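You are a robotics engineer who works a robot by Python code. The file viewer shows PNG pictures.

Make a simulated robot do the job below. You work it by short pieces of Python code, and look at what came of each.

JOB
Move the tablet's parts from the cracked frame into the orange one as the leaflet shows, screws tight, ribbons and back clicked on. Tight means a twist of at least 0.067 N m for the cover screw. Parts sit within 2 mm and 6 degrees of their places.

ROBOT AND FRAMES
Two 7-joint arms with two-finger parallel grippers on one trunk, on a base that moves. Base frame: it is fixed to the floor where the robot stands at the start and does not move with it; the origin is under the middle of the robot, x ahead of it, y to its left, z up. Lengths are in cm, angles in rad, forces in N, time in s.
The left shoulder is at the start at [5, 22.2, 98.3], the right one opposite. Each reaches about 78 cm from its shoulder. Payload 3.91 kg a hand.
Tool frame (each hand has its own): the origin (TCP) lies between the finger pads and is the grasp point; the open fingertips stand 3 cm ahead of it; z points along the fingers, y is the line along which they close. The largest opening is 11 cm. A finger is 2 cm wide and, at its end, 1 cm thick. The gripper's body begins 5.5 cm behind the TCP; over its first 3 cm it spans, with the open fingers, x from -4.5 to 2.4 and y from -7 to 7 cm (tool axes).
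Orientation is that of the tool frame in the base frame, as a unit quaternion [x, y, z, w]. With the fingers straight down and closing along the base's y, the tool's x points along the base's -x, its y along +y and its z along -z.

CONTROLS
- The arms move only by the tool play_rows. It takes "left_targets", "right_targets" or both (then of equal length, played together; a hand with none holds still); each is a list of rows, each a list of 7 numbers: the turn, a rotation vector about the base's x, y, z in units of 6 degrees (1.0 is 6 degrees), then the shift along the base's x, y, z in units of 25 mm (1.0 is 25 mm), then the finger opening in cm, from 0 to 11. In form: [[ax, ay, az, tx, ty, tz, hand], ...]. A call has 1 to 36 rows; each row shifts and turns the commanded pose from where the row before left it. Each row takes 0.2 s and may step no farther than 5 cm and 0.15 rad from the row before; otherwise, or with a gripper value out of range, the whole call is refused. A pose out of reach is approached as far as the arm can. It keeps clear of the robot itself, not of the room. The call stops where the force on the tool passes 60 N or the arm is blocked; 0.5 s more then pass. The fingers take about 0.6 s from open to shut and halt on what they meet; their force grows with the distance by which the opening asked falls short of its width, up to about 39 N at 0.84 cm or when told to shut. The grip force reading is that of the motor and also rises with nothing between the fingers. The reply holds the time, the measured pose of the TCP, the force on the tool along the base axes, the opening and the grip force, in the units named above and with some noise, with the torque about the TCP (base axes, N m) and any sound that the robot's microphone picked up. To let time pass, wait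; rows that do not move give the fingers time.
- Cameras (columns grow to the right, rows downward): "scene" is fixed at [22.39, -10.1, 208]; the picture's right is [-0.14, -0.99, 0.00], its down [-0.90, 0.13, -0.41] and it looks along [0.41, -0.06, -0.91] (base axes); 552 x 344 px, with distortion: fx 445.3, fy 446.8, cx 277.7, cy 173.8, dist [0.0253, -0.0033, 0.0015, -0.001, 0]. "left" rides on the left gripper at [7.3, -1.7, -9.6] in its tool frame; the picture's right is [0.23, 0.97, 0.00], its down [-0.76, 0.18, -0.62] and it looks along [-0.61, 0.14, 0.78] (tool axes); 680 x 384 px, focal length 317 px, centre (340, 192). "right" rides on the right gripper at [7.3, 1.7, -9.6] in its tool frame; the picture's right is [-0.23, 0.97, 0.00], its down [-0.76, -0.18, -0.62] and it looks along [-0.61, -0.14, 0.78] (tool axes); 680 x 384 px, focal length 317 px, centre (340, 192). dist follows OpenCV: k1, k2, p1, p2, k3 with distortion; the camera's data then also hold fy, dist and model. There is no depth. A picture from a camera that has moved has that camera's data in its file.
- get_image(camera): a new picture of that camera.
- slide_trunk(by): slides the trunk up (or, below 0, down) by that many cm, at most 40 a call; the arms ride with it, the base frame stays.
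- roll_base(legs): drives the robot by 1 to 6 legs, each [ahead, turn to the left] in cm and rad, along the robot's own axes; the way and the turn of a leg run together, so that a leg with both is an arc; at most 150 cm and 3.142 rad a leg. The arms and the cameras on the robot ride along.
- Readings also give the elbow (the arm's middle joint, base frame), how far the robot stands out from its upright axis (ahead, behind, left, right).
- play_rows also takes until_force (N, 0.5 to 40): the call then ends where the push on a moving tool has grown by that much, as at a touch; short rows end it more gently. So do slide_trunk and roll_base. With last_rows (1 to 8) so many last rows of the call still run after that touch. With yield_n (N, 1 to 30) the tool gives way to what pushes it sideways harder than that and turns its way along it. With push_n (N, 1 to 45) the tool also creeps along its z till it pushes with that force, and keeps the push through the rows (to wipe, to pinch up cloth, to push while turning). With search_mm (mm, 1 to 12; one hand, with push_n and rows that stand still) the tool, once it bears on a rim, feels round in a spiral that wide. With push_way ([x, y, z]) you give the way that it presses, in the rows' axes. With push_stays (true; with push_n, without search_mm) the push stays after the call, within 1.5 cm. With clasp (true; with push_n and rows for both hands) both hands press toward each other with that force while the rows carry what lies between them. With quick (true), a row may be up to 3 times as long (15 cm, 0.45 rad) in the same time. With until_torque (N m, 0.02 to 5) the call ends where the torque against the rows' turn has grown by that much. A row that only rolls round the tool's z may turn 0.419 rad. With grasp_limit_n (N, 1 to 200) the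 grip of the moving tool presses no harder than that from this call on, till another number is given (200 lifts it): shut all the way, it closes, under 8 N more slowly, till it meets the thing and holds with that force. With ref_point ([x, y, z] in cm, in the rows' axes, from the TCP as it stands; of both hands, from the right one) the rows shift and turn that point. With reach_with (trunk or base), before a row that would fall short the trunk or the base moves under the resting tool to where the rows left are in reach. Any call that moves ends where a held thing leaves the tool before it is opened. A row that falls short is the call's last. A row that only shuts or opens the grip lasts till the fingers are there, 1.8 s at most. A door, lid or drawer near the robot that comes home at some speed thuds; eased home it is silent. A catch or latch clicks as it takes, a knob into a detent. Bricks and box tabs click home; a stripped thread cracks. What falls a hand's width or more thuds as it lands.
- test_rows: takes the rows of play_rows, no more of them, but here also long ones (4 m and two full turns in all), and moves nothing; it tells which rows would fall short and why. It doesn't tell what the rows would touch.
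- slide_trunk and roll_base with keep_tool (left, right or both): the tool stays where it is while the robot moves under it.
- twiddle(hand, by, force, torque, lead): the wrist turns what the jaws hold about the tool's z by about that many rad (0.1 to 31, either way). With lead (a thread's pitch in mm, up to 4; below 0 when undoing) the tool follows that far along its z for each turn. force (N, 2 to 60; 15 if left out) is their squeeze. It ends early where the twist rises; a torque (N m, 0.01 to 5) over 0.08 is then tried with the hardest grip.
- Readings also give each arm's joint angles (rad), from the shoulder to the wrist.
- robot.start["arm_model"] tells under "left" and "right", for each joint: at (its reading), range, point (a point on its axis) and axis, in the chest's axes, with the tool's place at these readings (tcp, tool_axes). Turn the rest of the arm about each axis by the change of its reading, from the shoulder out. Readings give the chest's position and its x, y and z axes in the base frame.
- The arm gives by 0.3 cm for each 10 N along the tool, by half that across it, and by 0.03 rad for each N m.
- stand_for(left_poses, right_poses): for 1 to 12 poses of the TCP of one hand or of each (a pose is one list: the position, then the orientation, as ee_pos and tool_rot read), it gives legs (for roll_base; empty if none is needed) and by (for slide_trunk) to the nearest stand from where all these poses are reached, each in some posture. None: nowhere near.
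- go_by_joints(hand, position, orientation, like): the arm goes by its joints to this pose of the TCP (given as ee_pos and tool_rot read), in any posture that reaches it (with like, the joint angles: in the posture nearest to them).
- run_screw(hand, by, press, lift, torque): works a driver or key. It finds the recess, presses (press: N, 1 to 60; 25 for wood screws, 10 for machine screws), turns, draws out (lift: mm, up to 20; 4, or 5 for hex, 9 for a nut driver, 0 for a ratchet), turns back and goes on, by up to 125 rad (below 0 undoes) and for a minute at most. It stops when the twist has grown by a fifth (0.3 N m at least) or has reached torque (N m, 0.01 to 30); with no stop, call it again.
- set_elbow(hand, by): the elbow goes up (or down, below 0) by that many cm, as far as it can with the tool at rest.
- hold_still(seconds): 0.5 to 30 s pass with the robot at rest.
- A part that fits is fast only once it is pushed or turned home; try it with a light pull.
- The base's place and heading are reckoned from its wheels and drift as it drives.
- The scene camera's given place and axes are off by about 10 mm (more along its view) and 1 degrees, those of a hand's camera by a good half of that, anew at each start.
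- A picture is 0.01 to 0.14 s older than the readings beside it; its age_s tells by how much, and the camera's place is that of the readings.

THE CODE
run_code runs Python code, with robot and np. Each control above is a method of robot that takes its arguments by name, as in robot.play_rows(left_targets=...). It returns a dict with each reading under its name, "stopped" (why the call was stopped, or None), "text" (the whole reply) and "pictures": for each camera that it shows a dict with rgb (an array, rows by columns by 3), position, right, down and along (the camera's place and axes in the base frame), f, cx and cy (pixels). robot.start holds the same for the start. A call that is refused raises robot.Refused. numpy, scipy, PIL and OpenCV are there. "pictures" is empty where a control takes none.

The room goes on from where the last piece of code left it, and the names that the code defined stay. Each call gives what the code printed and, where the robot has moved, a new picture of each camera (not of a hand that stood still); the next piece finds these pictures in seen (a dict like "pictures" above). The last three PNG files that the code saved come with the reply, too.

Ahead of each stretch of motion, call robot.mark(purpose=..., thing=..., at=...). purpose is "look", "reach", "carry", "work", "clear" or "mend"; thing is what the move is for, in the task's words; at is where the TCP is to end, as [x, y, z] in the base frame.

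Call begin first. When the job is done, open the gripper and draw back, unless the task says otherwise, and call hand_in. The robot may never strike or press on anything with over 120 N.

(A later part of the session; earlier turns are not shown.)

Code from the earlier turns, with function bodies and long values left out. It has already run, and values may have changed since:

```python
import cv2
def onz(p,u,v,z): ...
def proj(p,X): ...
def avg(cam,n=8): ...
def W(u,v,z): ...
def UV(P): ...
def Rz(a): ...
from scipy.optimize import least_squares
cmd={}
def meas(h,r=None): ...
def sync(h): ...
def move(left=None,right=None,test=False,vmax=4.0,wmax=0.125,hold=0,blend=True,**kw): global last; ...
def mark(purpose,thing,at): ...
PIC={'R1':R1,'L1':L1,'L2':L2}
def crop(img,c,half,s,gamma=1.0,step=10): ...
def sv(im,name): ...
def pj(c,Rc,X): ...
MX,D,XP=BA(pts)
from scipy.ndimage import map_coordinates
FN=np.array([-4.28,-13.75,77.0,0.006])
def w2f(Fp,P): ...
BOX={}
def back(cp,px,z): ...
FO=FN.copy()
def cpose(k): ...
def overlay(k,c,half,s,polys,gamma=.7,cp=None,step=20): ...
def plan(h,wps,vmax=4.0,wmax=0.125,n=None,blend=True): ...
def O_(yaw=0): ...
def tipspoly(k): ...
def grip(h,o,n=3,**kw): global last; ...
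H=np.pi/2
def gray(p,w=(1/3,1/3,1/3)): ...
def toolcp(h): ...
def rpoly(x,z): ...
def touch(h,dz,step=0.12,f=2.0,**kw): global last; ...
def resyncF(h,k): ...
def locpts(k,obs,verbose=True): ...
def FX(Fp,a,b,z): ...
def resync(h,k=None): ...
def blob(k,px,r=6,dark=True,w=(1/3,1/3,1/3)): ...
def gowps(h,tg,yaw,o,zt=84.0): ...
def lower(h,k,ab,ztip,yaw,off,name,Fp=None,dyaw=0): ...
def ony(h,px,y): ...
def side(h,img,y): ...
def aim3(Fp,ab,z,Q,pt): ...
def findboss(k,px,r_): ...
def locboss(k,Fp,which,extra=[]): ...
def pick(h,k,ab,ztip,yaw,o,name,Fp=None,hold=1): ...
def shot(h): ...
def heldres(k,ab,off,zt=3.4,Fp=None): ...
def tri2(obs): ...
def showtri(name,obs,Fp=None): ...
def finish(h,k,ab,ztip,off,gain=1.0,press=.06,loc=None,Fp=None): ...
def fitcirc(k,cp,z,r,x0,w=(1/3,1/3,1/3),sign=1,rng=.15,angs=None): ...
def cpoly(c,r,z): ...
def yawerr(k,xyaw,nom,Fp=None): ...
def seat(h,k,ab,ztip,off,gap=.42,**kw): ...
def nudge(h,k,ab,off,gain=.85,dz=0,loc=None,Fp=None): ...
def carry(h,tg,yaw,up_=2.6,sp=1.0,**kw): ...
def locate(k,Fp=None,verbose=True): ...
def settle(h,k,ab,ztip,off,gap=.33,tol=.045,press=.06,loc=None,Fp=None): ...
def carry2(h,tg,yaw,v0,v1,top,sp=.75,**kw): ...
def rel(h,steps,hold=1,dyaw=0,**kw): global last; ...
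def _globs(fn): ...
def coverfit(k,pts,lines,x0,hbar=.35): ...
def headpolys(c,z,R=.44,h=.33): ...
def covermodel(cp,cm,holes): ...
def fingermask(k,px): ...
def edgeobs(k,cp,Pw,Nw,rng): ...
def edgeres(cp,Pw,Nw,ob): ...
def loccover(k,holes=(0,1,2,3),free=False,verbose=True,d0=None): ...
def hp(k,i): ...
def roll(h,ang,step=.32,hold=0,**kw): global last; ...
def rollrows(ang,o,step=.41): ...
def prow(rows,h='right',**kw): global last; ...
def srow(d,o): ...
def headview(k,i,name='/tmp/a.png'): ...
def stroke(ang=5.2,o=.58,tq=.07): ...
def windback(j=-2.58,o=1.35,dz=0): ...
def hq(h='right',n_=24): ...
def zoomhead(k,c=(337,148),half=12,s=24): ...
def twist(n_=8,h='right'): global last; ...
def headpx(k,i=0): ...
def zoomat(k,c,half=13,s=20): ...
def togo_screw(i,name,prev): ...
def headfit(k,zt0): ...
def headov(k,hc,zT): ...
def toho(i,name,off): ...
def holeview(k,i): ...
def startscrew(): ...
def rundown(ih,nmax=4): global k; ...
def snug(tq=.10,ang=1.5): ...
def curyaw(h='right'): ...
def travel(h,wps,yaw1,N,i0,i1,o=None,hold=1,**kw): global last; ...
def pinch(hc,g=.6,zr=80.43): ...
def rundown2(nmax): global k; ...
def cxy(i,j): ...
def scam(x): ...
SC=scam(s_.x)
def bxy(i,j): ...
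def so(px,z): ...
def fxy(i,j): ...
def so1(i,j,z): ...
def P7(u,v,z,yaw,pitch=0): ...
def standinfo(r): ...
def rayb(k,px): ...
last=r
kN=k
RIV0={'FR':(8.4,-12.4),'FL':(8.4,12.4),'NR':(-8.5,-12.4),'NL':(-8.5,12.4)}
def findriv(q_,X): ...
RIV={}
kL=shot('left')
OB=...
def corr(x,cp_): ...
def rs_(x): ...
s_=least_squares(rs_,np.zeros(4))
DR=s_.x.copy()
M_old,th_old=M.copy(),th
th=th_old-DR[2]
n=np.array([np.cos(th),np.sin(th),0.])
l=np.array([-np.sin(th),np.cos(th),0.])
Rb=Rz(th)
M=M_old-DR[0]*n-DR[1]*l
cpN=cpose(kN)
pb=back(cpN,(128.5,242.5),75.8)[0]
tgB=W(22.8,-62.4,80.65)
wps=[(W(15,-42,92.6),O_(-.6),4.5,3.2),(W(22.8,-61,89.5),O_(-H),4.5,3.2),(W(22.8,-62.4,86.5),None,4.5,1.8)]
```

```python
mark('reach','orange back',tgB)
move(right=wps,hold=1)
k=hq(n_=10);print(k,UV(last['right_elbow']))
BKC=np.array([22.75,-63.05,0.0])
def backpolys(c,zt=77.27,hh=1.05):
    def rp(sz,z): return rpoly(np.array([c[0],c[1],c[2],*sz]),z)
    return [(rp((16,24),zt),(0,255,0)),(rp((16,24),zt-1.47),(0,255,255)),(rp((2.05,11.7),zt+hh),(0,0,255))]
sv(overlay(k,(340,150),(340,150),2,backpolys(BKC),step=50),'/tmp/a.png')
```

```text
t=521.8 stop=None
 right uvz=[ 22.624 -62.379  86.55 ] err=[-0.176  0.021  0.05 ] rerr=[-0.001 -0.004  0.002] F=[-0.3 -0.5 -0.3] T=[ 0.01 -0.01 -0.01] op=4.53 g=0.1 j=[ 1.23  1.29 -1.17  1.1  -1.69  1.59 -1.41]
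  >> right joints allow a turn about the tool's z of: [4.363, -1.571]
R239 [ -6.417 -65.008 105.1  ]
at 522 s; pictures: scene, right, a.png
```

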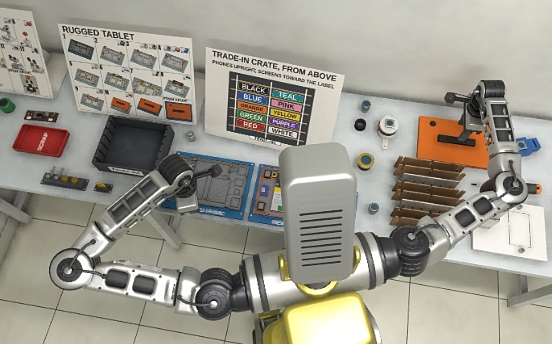

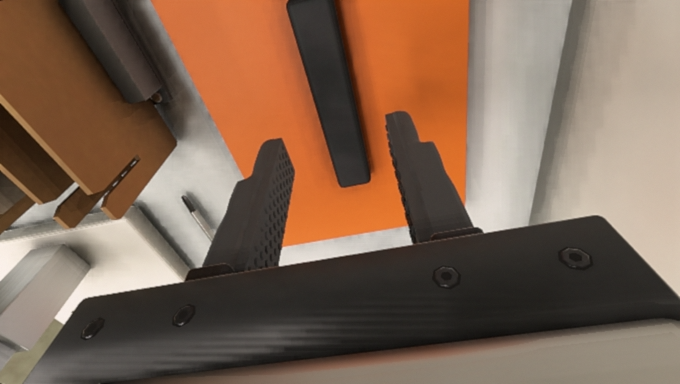

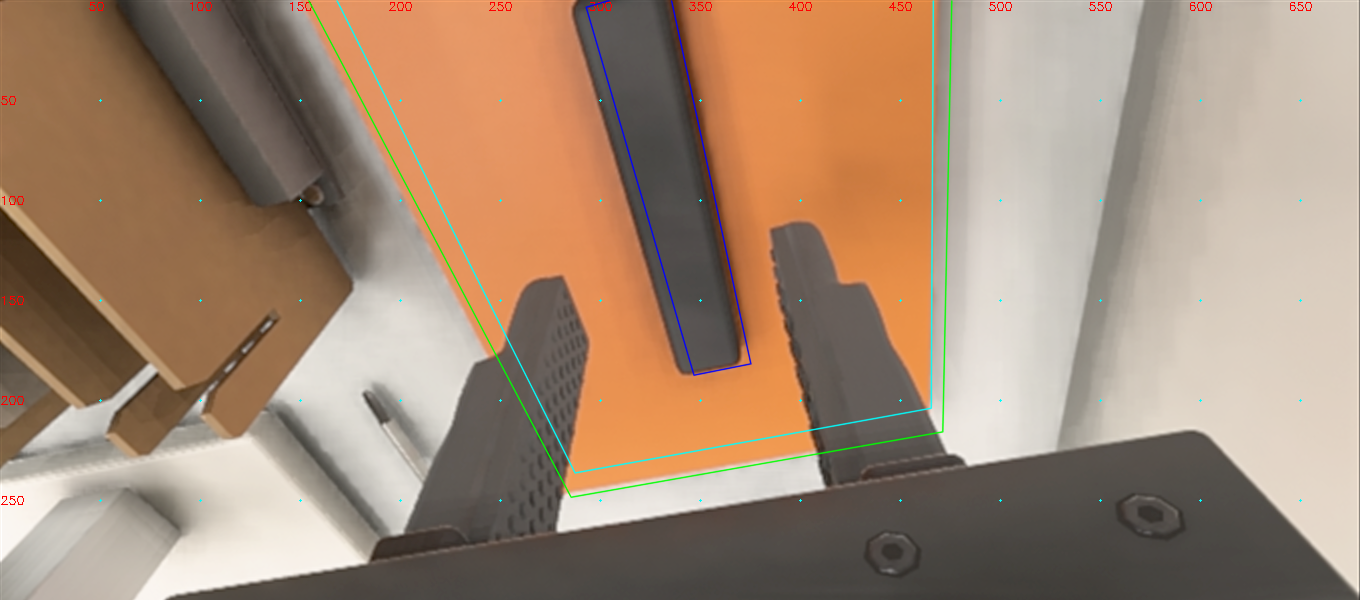

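```python
def edgeline(k,cp,A0,A1,nrm,w,sign,rng=.5,n_=30):
    """edge pixels along the 3D segment A0-A1, searched along nrm; sign=+1: inside (against nrm) is higher"""
    G=gray(PIC[k],w);ts=np.linspace(-rng,rng,41);out=[]
    for t_ in np.linspace(0,1,n_):
        P_=np.array(A0)*(1-t_)+np.array(A1)*t_;px=pj(*cp,P_+ts[:,None]*np.array(nrm,float))
        if fingermask(k,px[[0,10,20,30,40]]).any(): continue
        pr=map_coordinates(G,[px[:,1],px[:,0]],order=3,prefilter=False);g=-sign*np.gradient(pr);i=np.argmax(g)
        if i in(0,40) or pr.max()-pr.min()<15: continue
        m=np.clip(g-g[i]*.5,0,None);lo=hi=i
        while lo>0 and m[lo-1]>0: lo-=1
        while hi<40 and m[hi+1]>0: hi+=1
        ic=(m[lo:hi+1]*np.arange(lo,hi+1)).sum()/m[lo:hi+1].sum();out.append([np.interp(ic,range(41),px[:,0]),np.interp(ic,range(41),px[:,1])])
    return np.array(out)
cp_=cpose(k);wo=(1,0,-1)
E1=edgeline(k,cp_,(14.6,-75,77.27),(14.6,-55,77.27),(-1,0,0),wo,1);E2=edgeline(k,cp_,(30.4,-75,77.27),(30.4,-55,77.27),(1,0,0),wo,1);E3=edgeline(k,cp_,(16,-74.7,77.27),(30,-74.7,77.27),(0,-1,0),wo,1)
H1=edgeline(k,cp_,(21.4,-68,78.2),(21.4,-58,78.2),(-1,0,0),wo,-1);H2=edgeline(k,cp_,(23.5,-68,78.2),(23.5,-58,78.2),(1,0,0),wo,-1);H3=edgeline(k,cp_,(22,-68.7,78.2),(23,-68.7,78.2),(0,-1,0),wo,-1,n_=8)
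for z in(77.0,77.27):
    a,b,c=[back(cp_,E_,z) for E_ in(E1,E2,E3)];f1,f2=[np.polyfit(q_[:,1]+63,q_[:,0],1) for q_ in(a,b)];f3=np.polyfit(c[:,0]-22.5,c[:,1],1)
    print(z,len(a),len(b),len(c),f1,f2,'width',round(f2[1]-f1[1],3),'mid',round((f2[1]+f1[1])/2,3),'end',f3)
for z in(77.3,77.8,78.2,78.5):
    a,b,c=[back(cp_,E_,z) for E_ in(H1,H2,H3)];f1,f2=[np.polyfit(q_[:,1]+63,q_[:,0],1) for q_ in(a,b)];print(z,'handle',f1,f2,'end',c[:,1].mean().round(3),back(cp_,(290,2),z)[0].round(2))
sv(np.hstack([crop(PIC[k]['rgb'],(352,170),(30,30),10,.6),crop(PIC[k]['rgb'],(312,30),(30,30),10,.6)]),'/tmp/a.png')
```

```text
77.0 14 18 20 [ 0.01  14.326] [ 0.012 30.44 ] width 16.114 mid 22.383 end [ -0.011 -75.108]
77.27 14 18 20 [ 0.01  14.467] [ 0.012 30.353] width 15.886 mid 22.41 end [ -0.011 -74.828]
77.3 handle [ 0.011 21.106] [ 0.005 23.664] end -69.615 [ 21.45 -57.22  77.3 ]
77.8 handle [ 0.011 21.19 ] [ 0.005 23.682] end -69.235 [ 21.53 -57.16  77.8 ]
78.2 handle [ 0.011 21.257] [ 0.005 23.695] end -68.93 [ 21.59 -57.12  78.2 ]
78.5 handle [ 0.011 21.307] [ 0.005 23.706] end -68.702 [ 21.64 -57.09  78.5 ]
at 522 s; pictures: a.png
```

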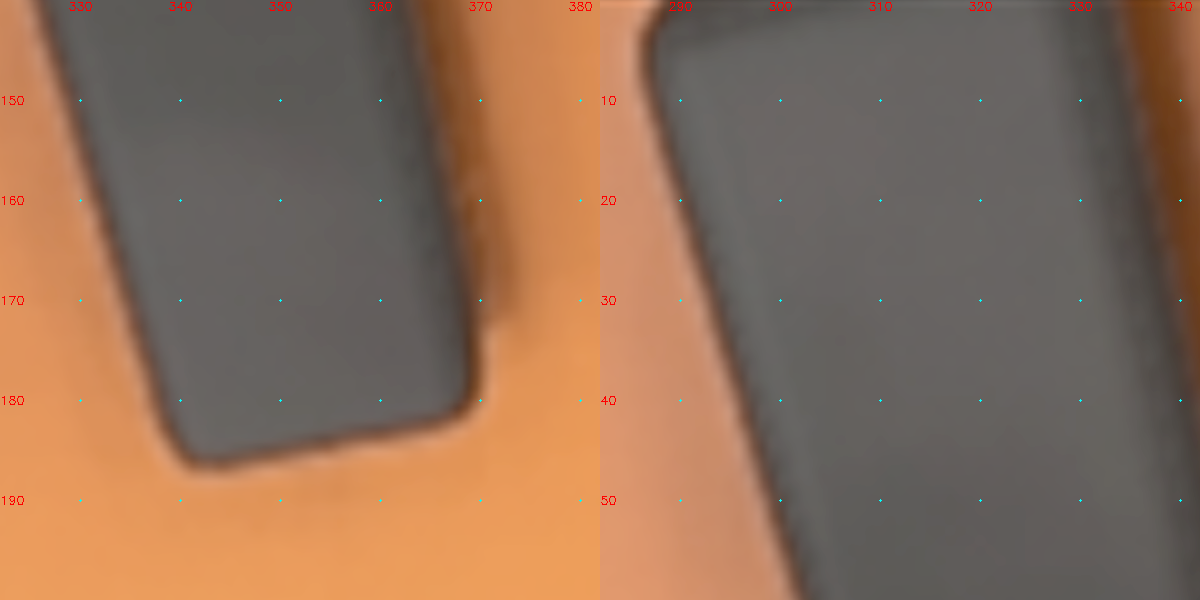

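```python
sync('right');QB=O_(-H-.011)
tg=W(22.45,-62.38,80.52);p0=cmd['right'][0]
move(right=[(tg+[0,0,2.2],QB,3.8,1.8),(tg+[0,0,.6],None,3.8,1.0),(tg,None,3.8,.45)],hold=1)
kB0=hq(n_=10)
grip('right',1.5,n=2)
k=hq(n_=10);print(k)
cpT=toolcp('right')
def backinhand(k,zt0=3.35):
    cp_=toolcp('right')
    E1=edgeline(k,cp_,(-8,-8,zt0),(5.5,-8,zt0),(0,-1,0),wo,1);E2=edgeline(k,cp_,(-8,8,zt0),(5.5,8,zt0),(0,1,0),wo,1)
    def fit(z):
        a,b=[back(cp_,E_,z) for E_ in(E1,E2)];return [np.polyfit(q_[:,0],q_[:,1],1) for q_ in(a,b)]
    f1,f2=fit(zt0);w_=f2[1]-f1[1];z=cp_[0][2]+(zt0-cp_[0][2])*16/w_;f1,f2=fit(z)
    print(k,len(E1),len(E2),'z',round(z,3),'y mid',round((f1[1]+f2[1])/2,3),'slopes',f1[0].round(4),f2[0].round(4));return z,(f1[1]+f2[1])/2,(f1[0]+f2[0])/2,f2[0]-f1[0]
print(backinhand(kB0),backinhand(k))
sv(np.hstack([crop(PIC[k]['rgb'],(315,25),(45,25),8,.6),crop(PIC[k]['rgb'],(355,235),(45,25),8,.6)]),'/tmp/a.png')
```

```text
t=523.5 stop=None
 right uvz=[ 22.447 -62.549  80.45 ] err=[-0.003 -0.169 -0.07 ] rerr=[-0.     0.003 -0.   ] F=[-0.6 -0.3 -0.3] T=[ 0.04  0.   -0.01] op=3.83 g=0.0 j=[ 1.12  1.26 -1.22  1.05 -1.64  1.43 -1.41]
  >> right joints allow a turn about the tool's z of: [4.363, -1.571]
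t=524.6 stop=None
 right uvz=[ 22.456 -62.546  80.45 ] err=[ 0.006 -0.166 -0.07 ] rerr=[-0.     0.003 -0.   ] F=[0.  0.2 1. ] T=[-0.02 -0.01  0.01] op=2.34 g=38.9 j=[ 1.12  1.26 -1.22  1.05 -1.64  1.43 -1.41]
  >> right joints allow a turn about the tool's z of: [4.363, -1.571]
R241
R240 20 24 z 3.349 y mid -0.074 slopes -0.0123 -0.0069
R241 27 24 z 3.341 y mid -0.024 slopes -0.0086 -0.0057
(np.float64(3.3491972421430205), np.float64(-0.07400099030156371), np.float64(-0.009609836482782033), np.float64(0.005328597273288873)) (np.float64(3.340878936797143), np.float64(-0.02424797102777676), np.float64(-0.007160995185432362), np.float64(0.0028903005795522805))
at 525 s; pictures: scene, right, a.png
```

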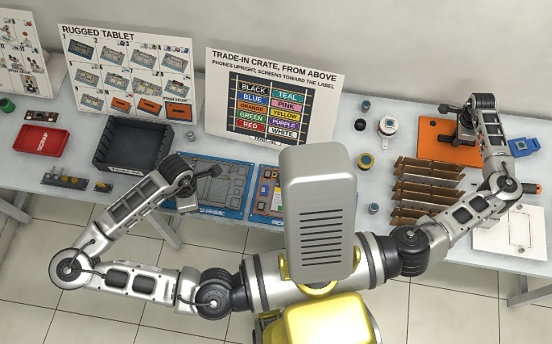

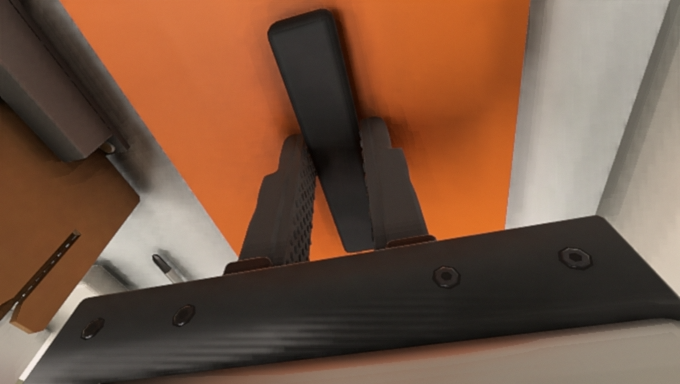

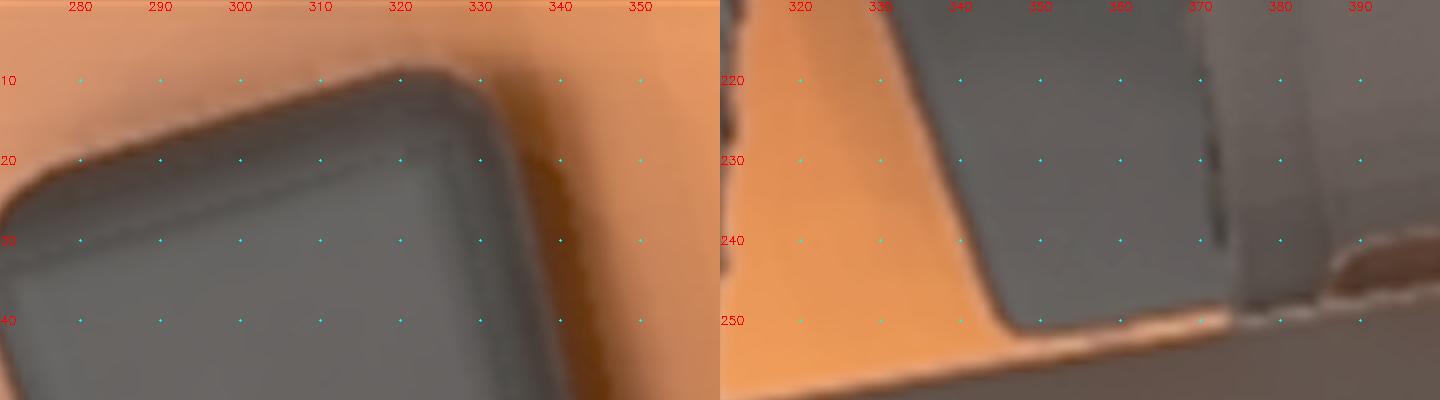

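```python
xn=back(cpT,(300,14.3),3.1)[0];xf=back(cpT,(360,250.8),2.35)[0];print(xn,xf,UV(last['right_elbow']))
offB=np.array([(xn[0]+xf[0])/2,-.024]);yawB=-.007
QF=O_(-H+FN[3]+yawB)
tg=W(*FX(FN,0,0,84.7))-QF.apply([*offB,0]);print(UV(tg))
mark('carry','orange back',tg-[0,0,2.8])
p0=cmd['right'][0]
wps=[(p0+[0,0,2.0],None,None,1.0),(W(21.8,-61.5,89.5),None,None,2.4),(W(17,-55,91.3),None,None,2.8),(W(4.5,-36,91.0),None,None,3.0),(tg+Rb.apply([.8,-2.5,2.2]),QF,None,3.0),(tg,None,None,1.2)]
t_=move(right=wps,test=True)
S_=plan('right',wps);print(np.array([UV(p_) for p_ in S_[0]]).round(1))
```

```text
[ 5.365 -0.009  3.1  ] [-6.649 -0.277  2.35 ] [ -5.715 -64.569 103.83 ]
[ -4.249 -13.075  84.7  ]
27 every row is in reach
[[ 22.5 -62.4  80.8]
 [ 22.5 -62.4  81.9]
 [ 22.4 -62.3  83.5]
 [ 22.3 -62.1  86.3]
 [ 22.  -61.7  88.9]
 [ 21.3 -60.9  90. ]
 [ 19.7 -58.7  90.8]
 [ 17.7 -55.9  91.3]
 [ 16.  -53.5  91.3]
 [ 14.2 -51.1  91.3]
 [ 12.5 -48.7  91.3]
 [ 10.7 -46.2  91.2]
 [  9.  -43.6  91.2]
 [  7.3 -41.   91.1]
 [  5.8 -38.4  91.1]
 [  4.4 -35.8  91. ]
 [  3.1 -32.9  90.8]
 [  1.8 -29.8  90.4]
 [  0.5 -26.5  89.9]
 [ -0.7 -23.4  89.3]
 [ -1.8 -20.4  88.6]
 [ -2.7 -17.9  87.8]
 [ -3.3 -16.   87.1]
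 [ -3.7 -14.8  86.4]
 [ -4.  -13.8  85.7]
 [ -4.2 -13.2  85. ]
 [ -4.2 -13.1  84.7]]
at 525 s; pictures: scene
```

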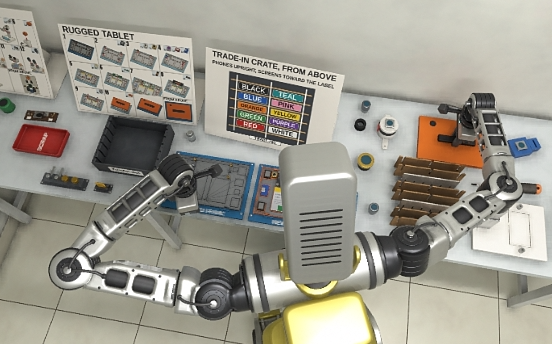

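```python
for w in wps: print(np.round(UV(w[0]),2), w[2], w[3])
print(tg,offB,yawB,FN)
```

```text
[ 22.45 -62.38  82.52] None 1.0
[ 21.8 -61.5  89.5] None 2.4
[ 17.  -55.   91.3] None 2.8
[  4.5 -36.   91. ] None 3.0
[ -3.45 -15.58  86.9 ] None 3.0
[ -4.25 -13.08  84.7 ] None 1.2
[ 71.314 -20.008  84.7  ] [-0.642 -0.024] -0.007 [ -4.284 -13.716  77.005  -0.005]
at 525 s; pictures: none, as the robot has not moved
```

```python
mark('carry','orange back',tg)
r=move(right=wps,hold=1)
k=hq(n_=10);print(k);sv(cv2.resize(PIC[k]['rgb'].astype(np.uint8),None,fx=2,fy=2,interpolation=cv2.INTER_CUBIC),'a.png')
```

```text
t=530.6 stop=None
 right uvz=[ -4.219 -13.215  84.64 ] err=[ 0.029 -0.139 -0.06 ] rerr=[-0.     0.003  0.001] F=[-0.7  0.4 -1.5] T=[ 0.01  0.01 -0.03] op=2.31 g=38.4 j=[ 1.29  0.38 -1.41  1.94 -1.79  1.71  0.35]
  >> right joints allow a turn about the tool's z of: [2.618, -3.316]
R242
at 531 s; pictures: scene, right, a.png
```

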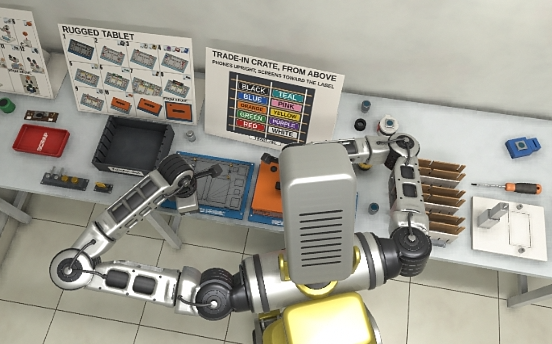

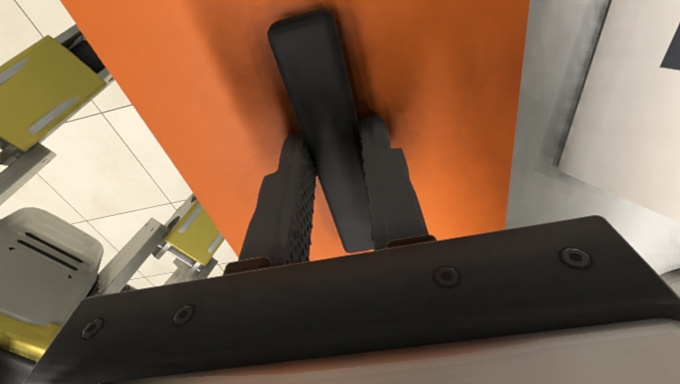

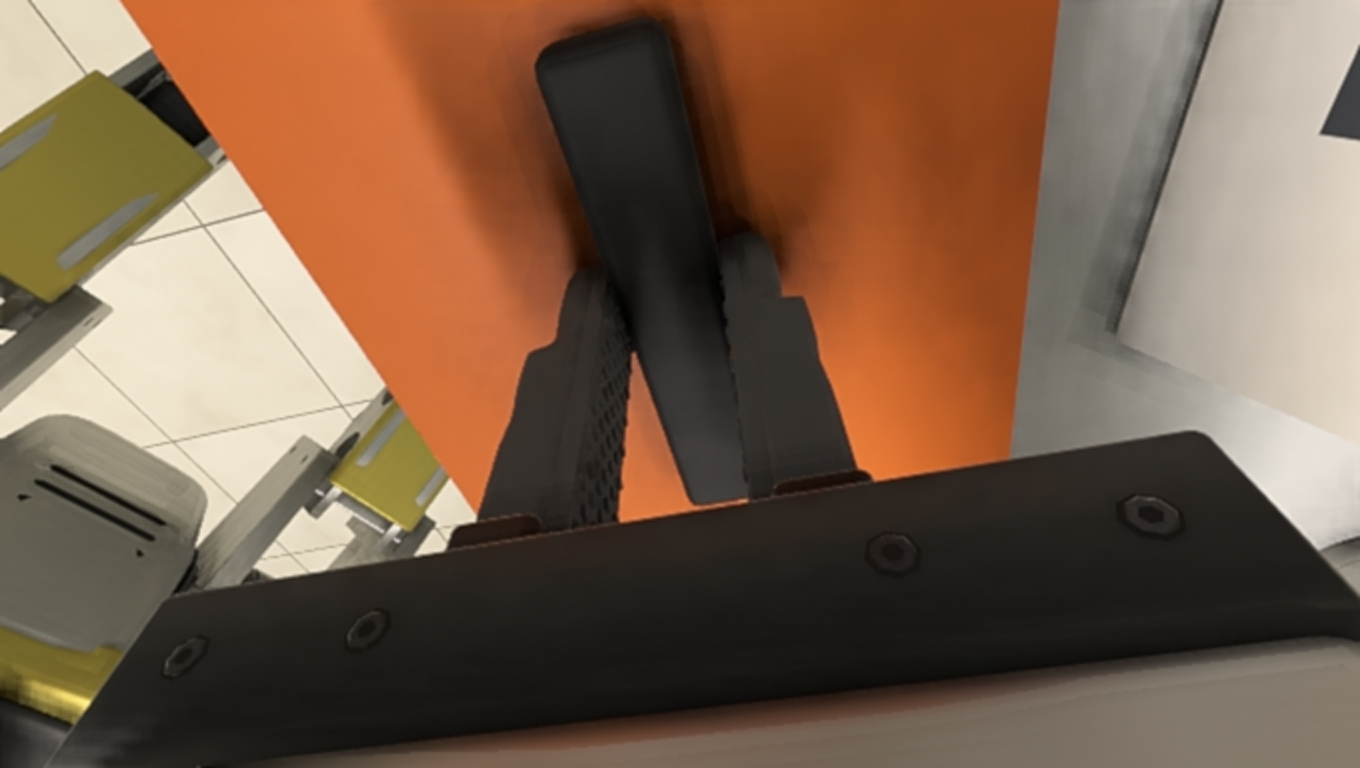

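```python
kB=k
print(backinhand(k))
kl=hq('left',n_=12);print(kl)
sv(cv2.resize(PIC[kl]['rgb'].astype(np.uint8),None,fx=2,fy=2,interpolation=cv2.INTER_CUBIC),'a.png')
s_=avg('scene',16)
print(type(s_))
im=s_['rgb'] if isinstance(s_,dict) else s_
sv(crop(im,(270,185),(70,50),9,.8,20),'b.png')
print(meas('left'))
```

```text
R242 27 24 z 3.342 y mid -0.023 slopes -0.0039 -0.0067
(np.float64(3.3421751443158154), np.float64(-0.02279740184051615), np.float64(-0.005317857560575981), np.float64(-0.0028123685483877076))
L243
<class 'dict'>
(array([64.8 ,  7.83, 98.94]), Rotation.from_matrix(array([[ 0.066, -0.998, -0.004],
                            [-0.998, -0.066,  0.001],
                            [-0.002,  0.004, -1.   ]])))
at 531 s; pictures: a.png, b.png
```

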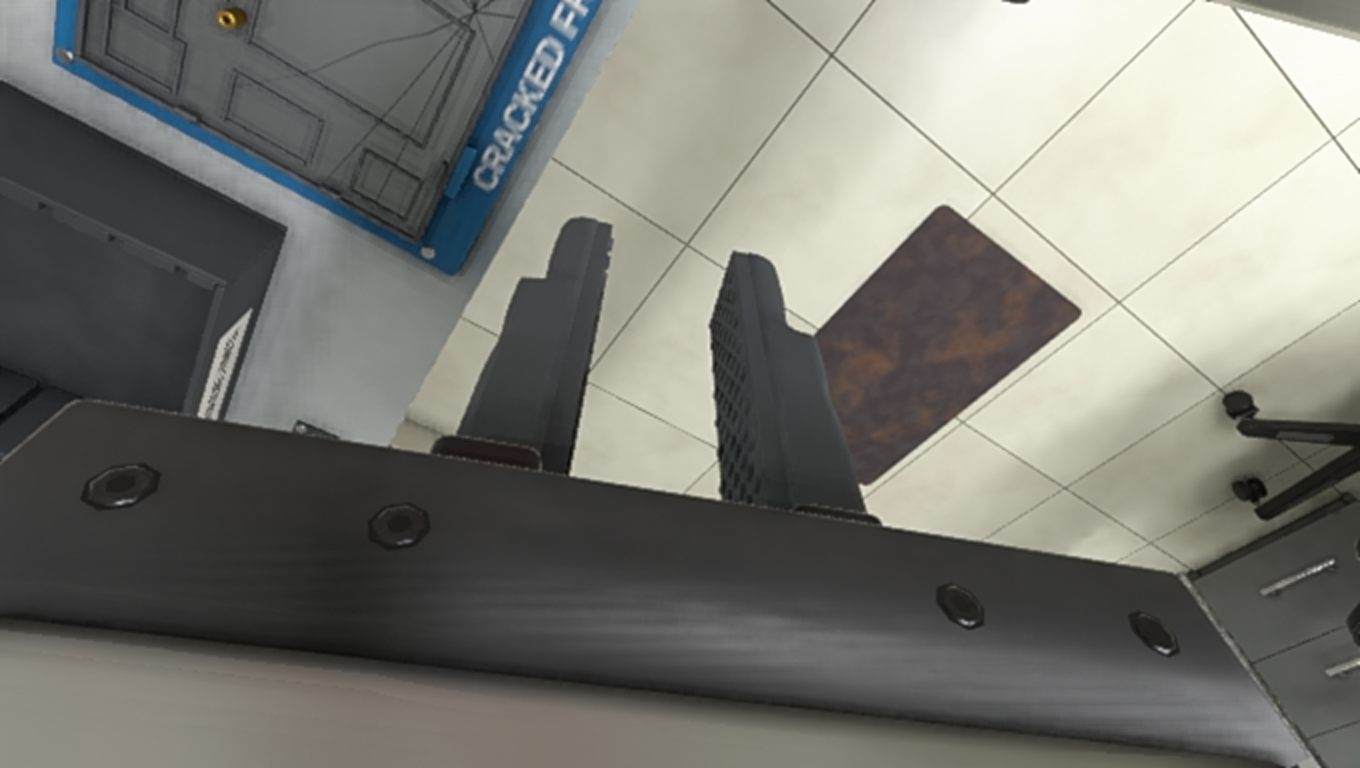

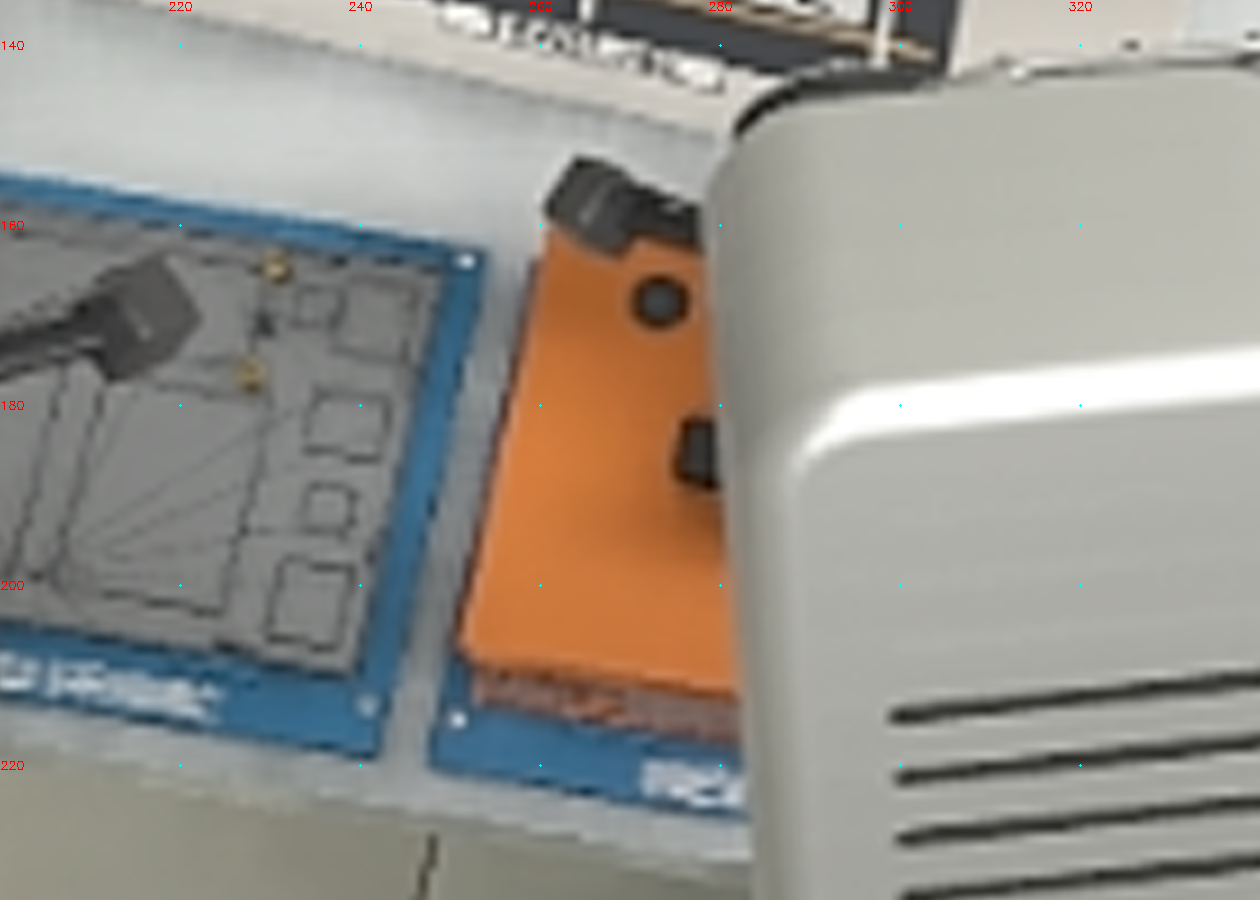

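```python
print(M_old,th_old,RIV0,RIV,DR)
no=np.array([np.cos(th_old),np.sin(th_old),0]);lo_=np.array([-np.sin(th_old),np.cos(th_old),0])
def Wo(P): P=np.atleast_2d(P);return M_old+P[:,:1]*no+P[:,1:2]*lo_+P[:,2:3]*np.array([0,0,1.])
def sp(P): return proj(SC,Wo(P))
def sb(px,z):
    d=onz(SC,px[0],px[1],z)-M_old;return np.array([d@no,d@lo_,z])
sN=avg('scene',40)
t,Rt=tipspoly(kB);print(t,yawerr(kB) if False else '')
zt_=t[2]+.15-3.34
cB=t+Rt.apply([offB[0],offB[1],0]);print('centre',cB,zt_,FN)
def sov(img,c,half,s,polys,gamma=.8):
    im=crop(img,c,half,s,gamma,20);x0,y0=int(c[0]-half[0]),int(c[1]-half[1])
    for P,col in polys:
        px=(sp(P)-[x0,y0])*s
        if len(px)==1: cv2.drawMarker(im,tuple(int(round(x)) for x in px[0]),col,cv2.MARKER_CROSS,9,1)
        else: cv2.polylines(im,[np.round(px*16).astype(np.int32)],True,col,1,cv2.LINE_AA,4)
    return im
pol=[(rpoly(np.array([FN[0],FN[1],FN[3],16,24]),zt_),(0,255,0)),(rpoly(np.array([FN[0],FN[1],FN[3],16,24]),zt_-1.47),(0,255,255))]
for Fp in(FN,FO):
    for a_ in(-8.6,8.6):
        for b_ in(-12.4,12.4): pol.append((FX(Fp,a_,b_,76.6)[None],(255,0,0)))
sv(sov(sN['rgb'],(262,188),(40,38),13,pol),'a.png')
```

```text
[79. -9.  0.] -0.308 {'FR': (8.4, -12.4), 'FL': (8.4, 12.4), 'NR': (-8.5, -12.4), 'NL': (-8.5, 12.4)} {'FR': array([  4.203, -26.065,  76.732]), 'FL': array([ 4.513, -1.206, 76.321]), 'NR': array([-12.963, -26.067,  76.614]), 'NL': array([-12.816,  -1.28 ,  76.593])} [-0.181 -0.28  -0.006  0.167]
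[ -4.22  -13.196  84.683] 
centre [ -4.256 -13.837  84.683] 81.4931752045544 [ -4.284 -13.716  77.005  -0.005]
at 531 s; pictures: a.png
```

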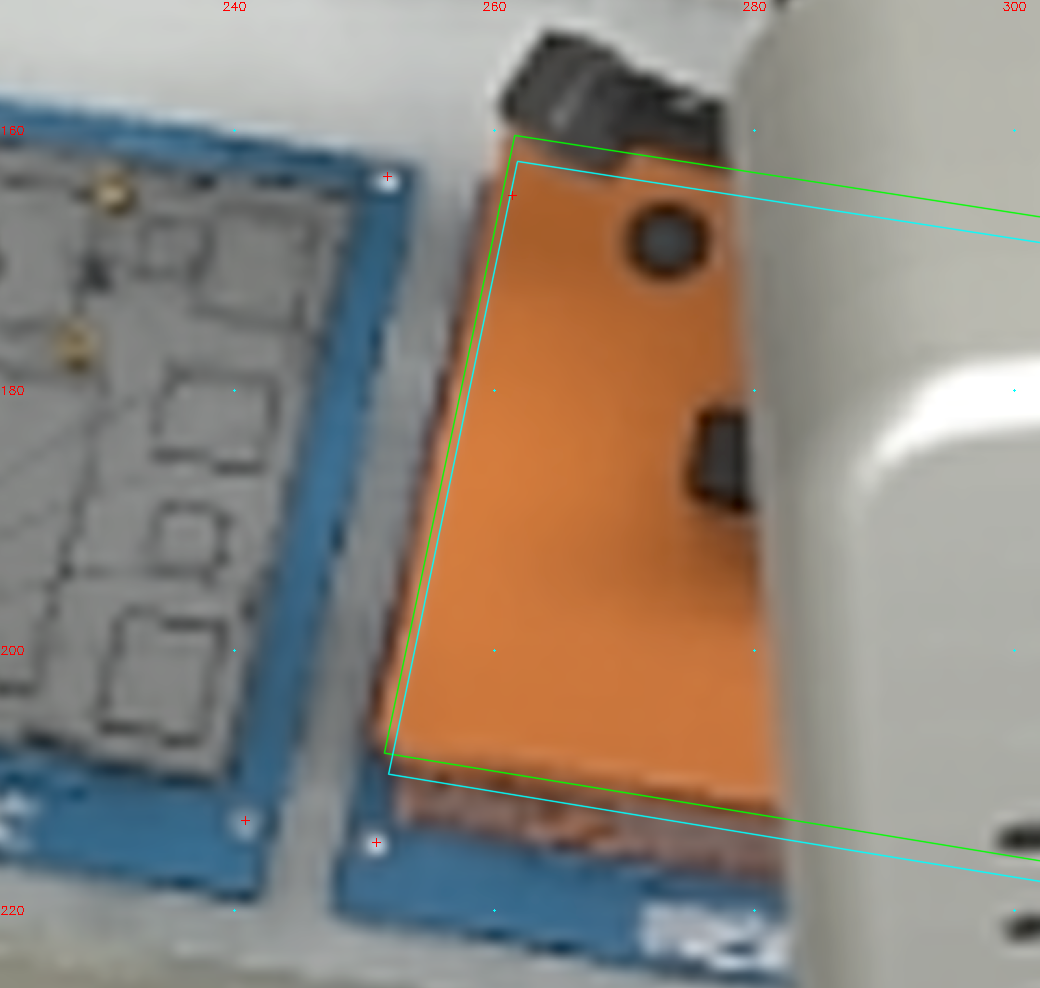

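```python
print(BKC,xn,xf,wo,kB0,zt_)
img=sN['rgb'].astype(float)
def sprof(A0,A1,nrm,rng=1.2,n_=25):
    ts=np.linspace(-rng,rng,49);out=[]
    for t_ in np.linspace(0,1,n_):
        P_=np.array(A0)*(1-t_)+np.array(A1)*t_;px=sp(P_+ts[:,None]*np.array(nrm,float))
        out.append([map_coordinates(img[...,c_],[px[:,1],px[:,0]],order=3) for c_ in range(3)])
    return ts,np.mean(out,0)
for nm,A0,A1,nr in (('left near',FX(FN,-7,12,zt_),FX(FN,-2,12,zt_),(0,1,0)),('left far',FX(FN,-1,12,zt_),FX(FN,5,12,zt_),(0,1,0)),('near',FX(FN,-8,11,zt_),FX(FN,-8,4.5,zt_),(-1,0,0))):
    ts,pr=sprof(A0,A1,nr);print(nm)
    for i in range(8,41,2): print('  %.2f'%ts[i],pr[:,i].round(0),round(pr[:,i]@[.299,.587,.114]))
print([k_ for k_ in PIC if k_[0]=='R'][-8:])
for k_ in [k_ for k_ in PIC if k_[0]=='R'][-5:]: print(k_,tipspoly(k_)[0])
```

```text
[ 22.75 -63.05   0.  ] [ 5.365 -0.009  3.1  ] [-6.649 -0.277  2.35 ] (1, 0, -1) R240 81.4931752045544
left near
  -0.80 [198. 102.  44.] 124
  -0.70 [198. 102.  44.] 124
  -0.60 [197. 102.  44.] 124
  -0.50 [196. 101.  44.] 123
  -0.40 [195. 101.  46.] 123
  -0.30 [195. 104.  50.] 125
  -0.20 [195. 108.  58.] 128
  -0.10 [193. 112.  66.] 131
  0.00 [183. 111.  71.] 128
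  0.10 [163. 101.  68.] 116
  0.20 [134.  82.  57.] 95
  0.30 [103.  63.  45.] 73
  0.40 [81. 52. 41.] 60
  0.50 [75. 56. 50.] 61
  0.60 [81. 70. 68.] 73
  0.70 [91. 87. 86.] 88
  0.80 [98. 97. 98.] 98
left far
  -0.80 [186.  95.  39.] 116
  -0.70 [186.  95.  39.] 116
  -0.60 [185.  94.  39.] 115
  -0.50 [184.  94.  40.] 115
  -0.40 [183.  94.  42.] 115
  -0.30 [182.  97.  46.] 116
  -0.20 [182. 100.  53.] 119
  -0.10 [179. 104.  61.] 121
  0.00 [170. 102.  66.] 118
  0.10 [151.  93.  64.] 107
  0.20 [125.  78.  56.] 89
  0.30 [99. 63. 48.] 72
  0.40 [82. 57. 48.] 63
  0.50 [79. 63. 59.] 67
  0.60 [87. 78. 77.] 81
  0.70 [98. 94. 95.] 95
  0.80 [105. 105. 107.] 105
near
  -0.80 [191. 100.  46.] 121
  -0.70 [192. 102.  49.] 123
  -0.60 [191. 103.  52.] 123
  -0.50 [185. 101.  52.] 120
  -0.40 [175.  94.  48.] 113
  -0.30 [161.  86.  43.] 104
  -0.20 [147.  77.  38.] 94
  -0.10 [135.  71.  37.] 86
  0.00 [124.  67.  37.] 81
  0.10 [115.  65.  39.] 77
  0.20 [106.  62.  41.] 73
  0.30 [99. 60. 43.] 70
  0.40 [94. 60. 46.] 69
  0.50 [92. 62. 50.] 70
  0.60 [94. 66. 55.] 73
  0.70 [97. 70. 59.] 77
  0.80 [100.  72.  62.] 80
['R234', 'R235', 'R236', 'R237', 'R239', 'R240', 'R241', 'R242']
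R237 [  6.785 -27.59   92.777]
R239 [ 22.592 -62.399  86.54 ]
R240 [ 22.434 -62.481  80.451]
R241 [ 22.441 -62.48   80.45 ]
R242 [ -4.22  -13.196  84.683]
at 531 s; pictures: none, as the robot has not moved
```

```python
t1,R1_=tipspoly('R241');cb=t1+R1_.apply([offB[0],offB[1],0]);print(cb,t1)
for k_ in('R239','R240','R241'): print(k_,D.get(k_), 'cp' in PIC[k_])
zb=t1[2]-3.34;print(zb)
yw=np.arctan2(*(R1_.apply([1,0,0])[[1,0]]))-H;print(yw)
pol=[(rpoly(np.array([cb[0],cb[1],yw+.007,16,24]),zb),(0,255,0)),(rpoly(np.array([cb[0],cb[1],yw+.007,16,24]),zb-1.47),(0,255,255)),(rpoly(np.array([cb[0],cb[1],yw+.007,2.4,12]),zb+1.0),(0,0,255))]
sv(overlay('R239',(340,192),(340,192),2,pol,step=40),'a.png')
sv(cv2.resize(PIC['R237']['rgb'].astype(np.uint8),None,fx=2,fy=2,interpolation=cv2.INTER_CUBIC),'b.png')
```

```text
[ 22.406 -63.121  80.45 ] [ 22.441 -62.48   80.45 ]
R239 None False
R240 None False
R241 None False
77.11048906425012
-0.017167199672401434
at 531 s; pictures: a.png, b.png
```

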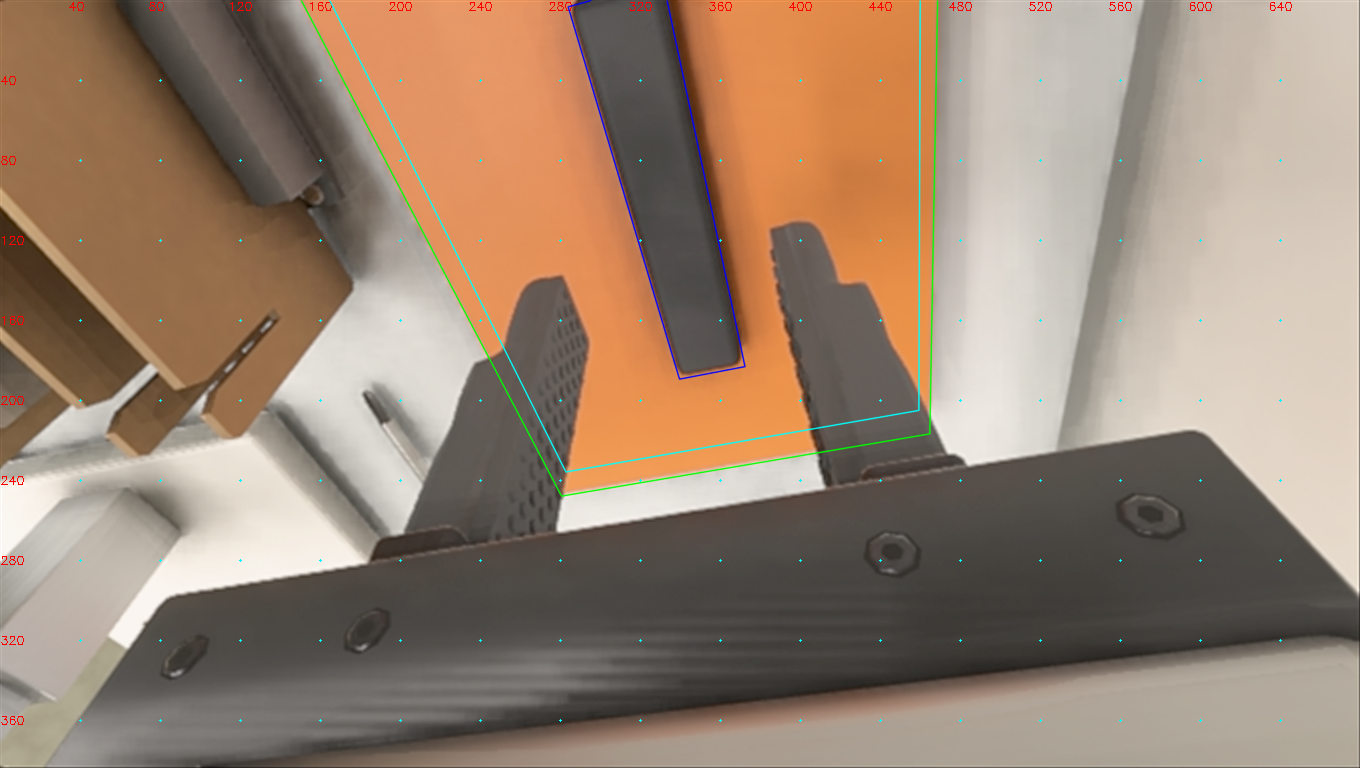

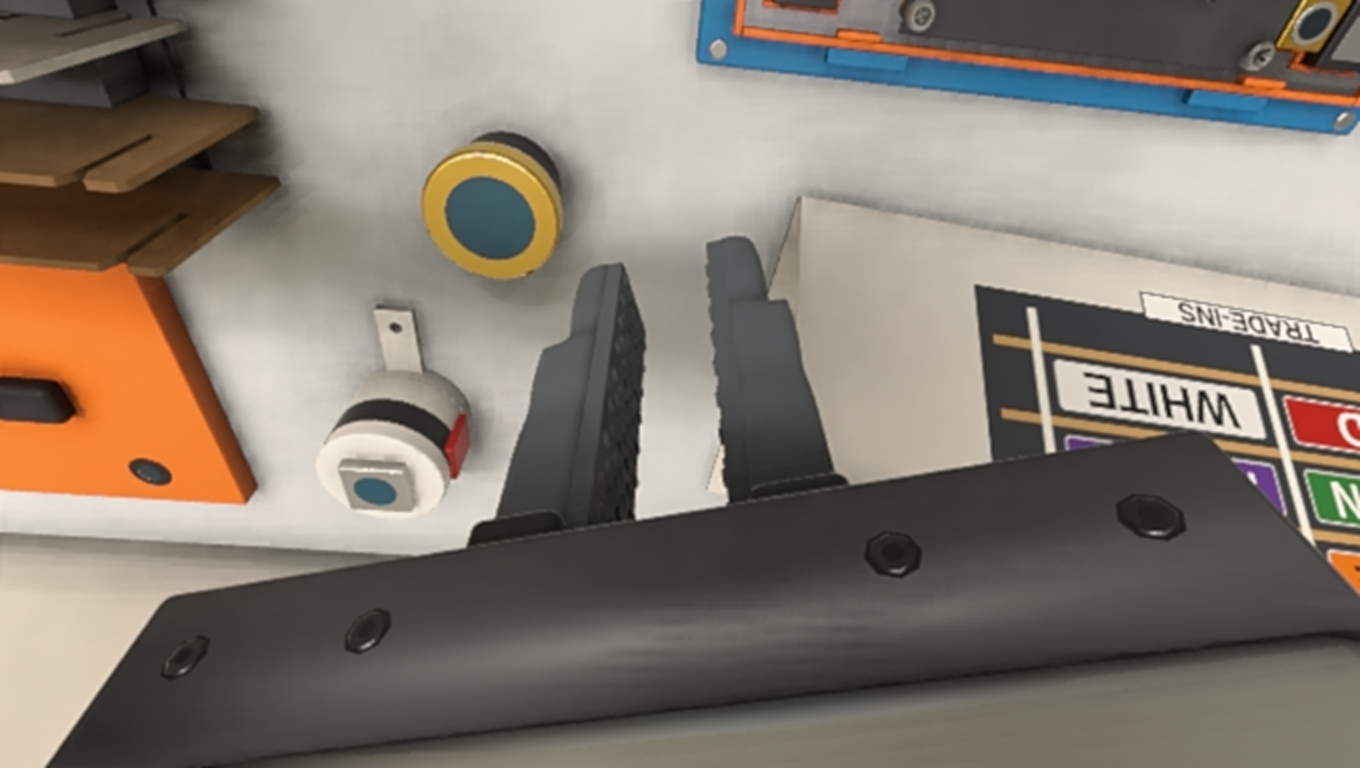

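```python
Y=img@[.299,.587,.114];Rr=img[...,0]
yy,xx=np.mgrid[:344,:552]
for G,nm in((Y,'Y'),(Rr,'R')):
    c_=np.array([273.3,168.5])
    for it in range(4):
        rr=np.hypot(xx-c_[0],yy-c_[1]);ring=(rr>4)&(rr<5)&(xx<278)
        A_=np.c_[np.ones(ring.sum()),xx[ring]-c_[0],yy[ring]-c_[1]];co=np.linalg.lstsq(A_,G[ring],rcond=None)[0]
        m_=rr<4.2;bg=co[0]+co[1]*(xx-c_[0])+co[2]*(yy-c_[1]);w_=np.clip(1-G/bg,0,.45)*m_
        c_=np.array([(w_*xx).sum(),(w_*yy).sum()])/w_.sum()
    P_=sb(c_,zt_+.05);print(nm,c_,P_,w2f(FN,P_))
print({k_:BOX[k_] for k_ in('gold','white','wall')} if isinstance(BOX,dict) else BOX)
print(UV(SC['position']),np.array([(SC['position']-M_old)@no,(SC['position']-M_old)@lo_,SC['position'][2]]))
ts,pr=sprof(FX(FN,-.5,6,zt_+1.0),FX(FN,.5,6,zt_+1.0),(0,1,0),n_=8)
for i in range(8,41,2): print('  %.2f'%ts[i],pr[:,i].round(0),round(pr[:,i]@[.299,.587,.114]))
ts,pr=sprof(FX(FN,0,4.9,zt_+.6),FX(FN,0,5.3,zt_+.6),(1,0,0),rng=2.4,n_=8)
for i in range(4,45,1): print('  %.2f'%ts[i],pr[:,i].round(0),round(pr[:,i]@[.299,.587,.114]))
for nm,X_,c0_ in(('NL new',FX(FN,-8.6,12.4,76.6),None),('NR old',FX(FO,-8.6,-12.4,76.6),None),('FR old',FX(FO,8.6,-12.4,76.6),None)):
    c_=sp(X_)[0];c0_=c_.copy()
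    for it in range(4):
        rr=np.hypot(xx-c_[0],yy-c_[1]);w_=np.clip(Y-np.median(Y[(rr>1.8)&(rr<2.6)])-8,0,None)*(rr<1.8);c_=np.array([(w_*xx).sum(),(w_*yy).sum()])/w_.sum()
    print(nm,c_-c0_,sb(c_,76.6)-X_)
```

```text
Y [273.258 168.582] [ 1.561 -5.896 81.543] [[5.802 7.852 4.539]]
R [273.3   168.599] [ 1.557 -5.91  81.543] [[5.799 7.838 4.539]]
{'gold': array([4.558, 6.43 , 6.66 , 8.533]), 'white': array([ 4.75 ,  6.276, -8.367, -6.863]), 'wall': array([ -7.857,   7.83 , -11.844,  11.846])}
[-54.935 -18.505 208.139] [-54.639 -18.568 208.139]
  -0.80 [31. 29. 27.] 29
  -0.70 [35. 33. 32.] 34
  -0.60 [39. 37. 35.] 37
  -0.50 [40. 37. 35.] 38
  -0.40 [40. 35. 33.] 36
  -0.30 [39. 32. 28.] 34
  -0.20 [39. 29. 22.] 31
  -0.10 [41. 25. 16.] 29
  0.00 [47. 25. 12.] 30
  0.10 [60. 30. 13.] 37
  0.20 [79. 40. 18.] 49
  0.30 [102.  55.  27.] 66
  0.40 [124.  69.  36.] 82
  0.50 [142.  79.  42.] 94
  0.60 [153.  84.  43.] 100
  0.70 [159.  85.  41.] 102
  0.80 [162.  84.  38.] 102
  -2.00 [119.  58.  24.] 72
  -1.90 [117.  58.  25.] 72
  -1.80 [115.  57.  25.] 71
  -1.70 [112.  56.  25.] 69
  -1.60 [109.  55.  25.] 68
  -1.50 [106.  55.  27.] 67
  -1.40 [104.  56.  31.] 68
  -1.30 [101.  57.  33.] 67
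  -1.20 [93. 53. 32.] 63
  -1.10 [78. 44. 25.] 52
  -1.00 [60. 31. 15.] 38
  -0.90 [42. 18.  6.] 24
  -0.80 [30. 12.  2.] 16
  -0.70 [25. 11.  4.] 14
  -0.60 [25. 15. 10.] 17
  -0.50 [27. 21. 17.] 22
  -0.40 [31. 26. 23.] 27
  -0.30 [34. 30. 28.] 31
  -0.20 [35. 33. 30.] 33
  -0.10 [35. 33. 31.] 33
  0.00 [34. 33. 31.] 33
  0.10 [34. 33. 31.] 33
  0.20 [34. 33. 31.] 33
  0.30 [35. 34. 32.] 34
  0.40 [37. 36. 33.] 36
  0.50 [39. 38. 35.] 38
  0.60 [42. 40. 38.] 41
  0.70 [45. 43. 40.] 44
  0.80 [49. 46. 43.] 47
  0.90 [52. 49. 46.] 50
  1.00 [54. 51. 48.] 52
  1.10 [57. 53. 49.] 54
  1.20 [60. 55. 50.] 56
  1.30 [65. 58. 52.] 59
  1.40 [72. 63. 56.] 65
  1.50 [83. 71. 63.] 74
  1.60 [95. 80. 70.] 83
  1.70 [106.  88.  76.] 92
  1.80 [113.  93.  80.] 97
  1.90 [117.  95.  81.] 100
  2.00 [118.  96.  81.] 101
NL new [-0.18   0.171] [-0.071  0.04   0.   ]
NR old [-0.082  0.273] [-0.098  0.002  0.   ]
FR old [-0.039 -0.18 ] [0.051 0.02  0.   ]
at 531 s; pictures: none, as the robot has not moved
```

```python
a1_=crop(PIC['R237']['rgb'],(401,105),(24,24),12,1,10);a2_=crop(PIC[kB]['rgb'],(558,160),(24,24),12,1,10)
sv(np.hstack([a1_,a2_]),'a.png')
print('R237' in D, D.get('R237'), 'cp' in PIC['R237'])
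print([(o_[0],o_[1].round(2),o_[2].round(1)) for o_ in OB])
for q_ in('R237',kl):
    for Fp,nm in((FN,'N'),(FO,'O')):
        for a_ in(-8.6,8.6):
            for b_ in(-12.4,12.4):
                X_=FX(Fp,a_,b_,76.6)
                if (cpose(q_)[1].inv().apply(X_-cpose(q_)[0]))[2]<=0: continue
                c_=findriv(q_,X_)
                if c_ is not None: print(q_,nm,a_,b_,c_,(back(cpose(q_),c_[None],76.6)[0]-X_),(back(cpose(q_),c_[None],76.45)[0]-X_))
```

```text
True [0.    0.    0.167 0.    0.    0.   ] False
Traceback (most recent call last):
  File "code222", line 4, in <module>
    print([(o_[0],o_[1].round(2),o_[2].round(1)) for o_ in OB])
                                 ^^^^^^^^^^^
AttributeError: 'tuple' object has no attribute 'round'. Did you mean: 'count'?
at 531 s; pictures: a.png
```

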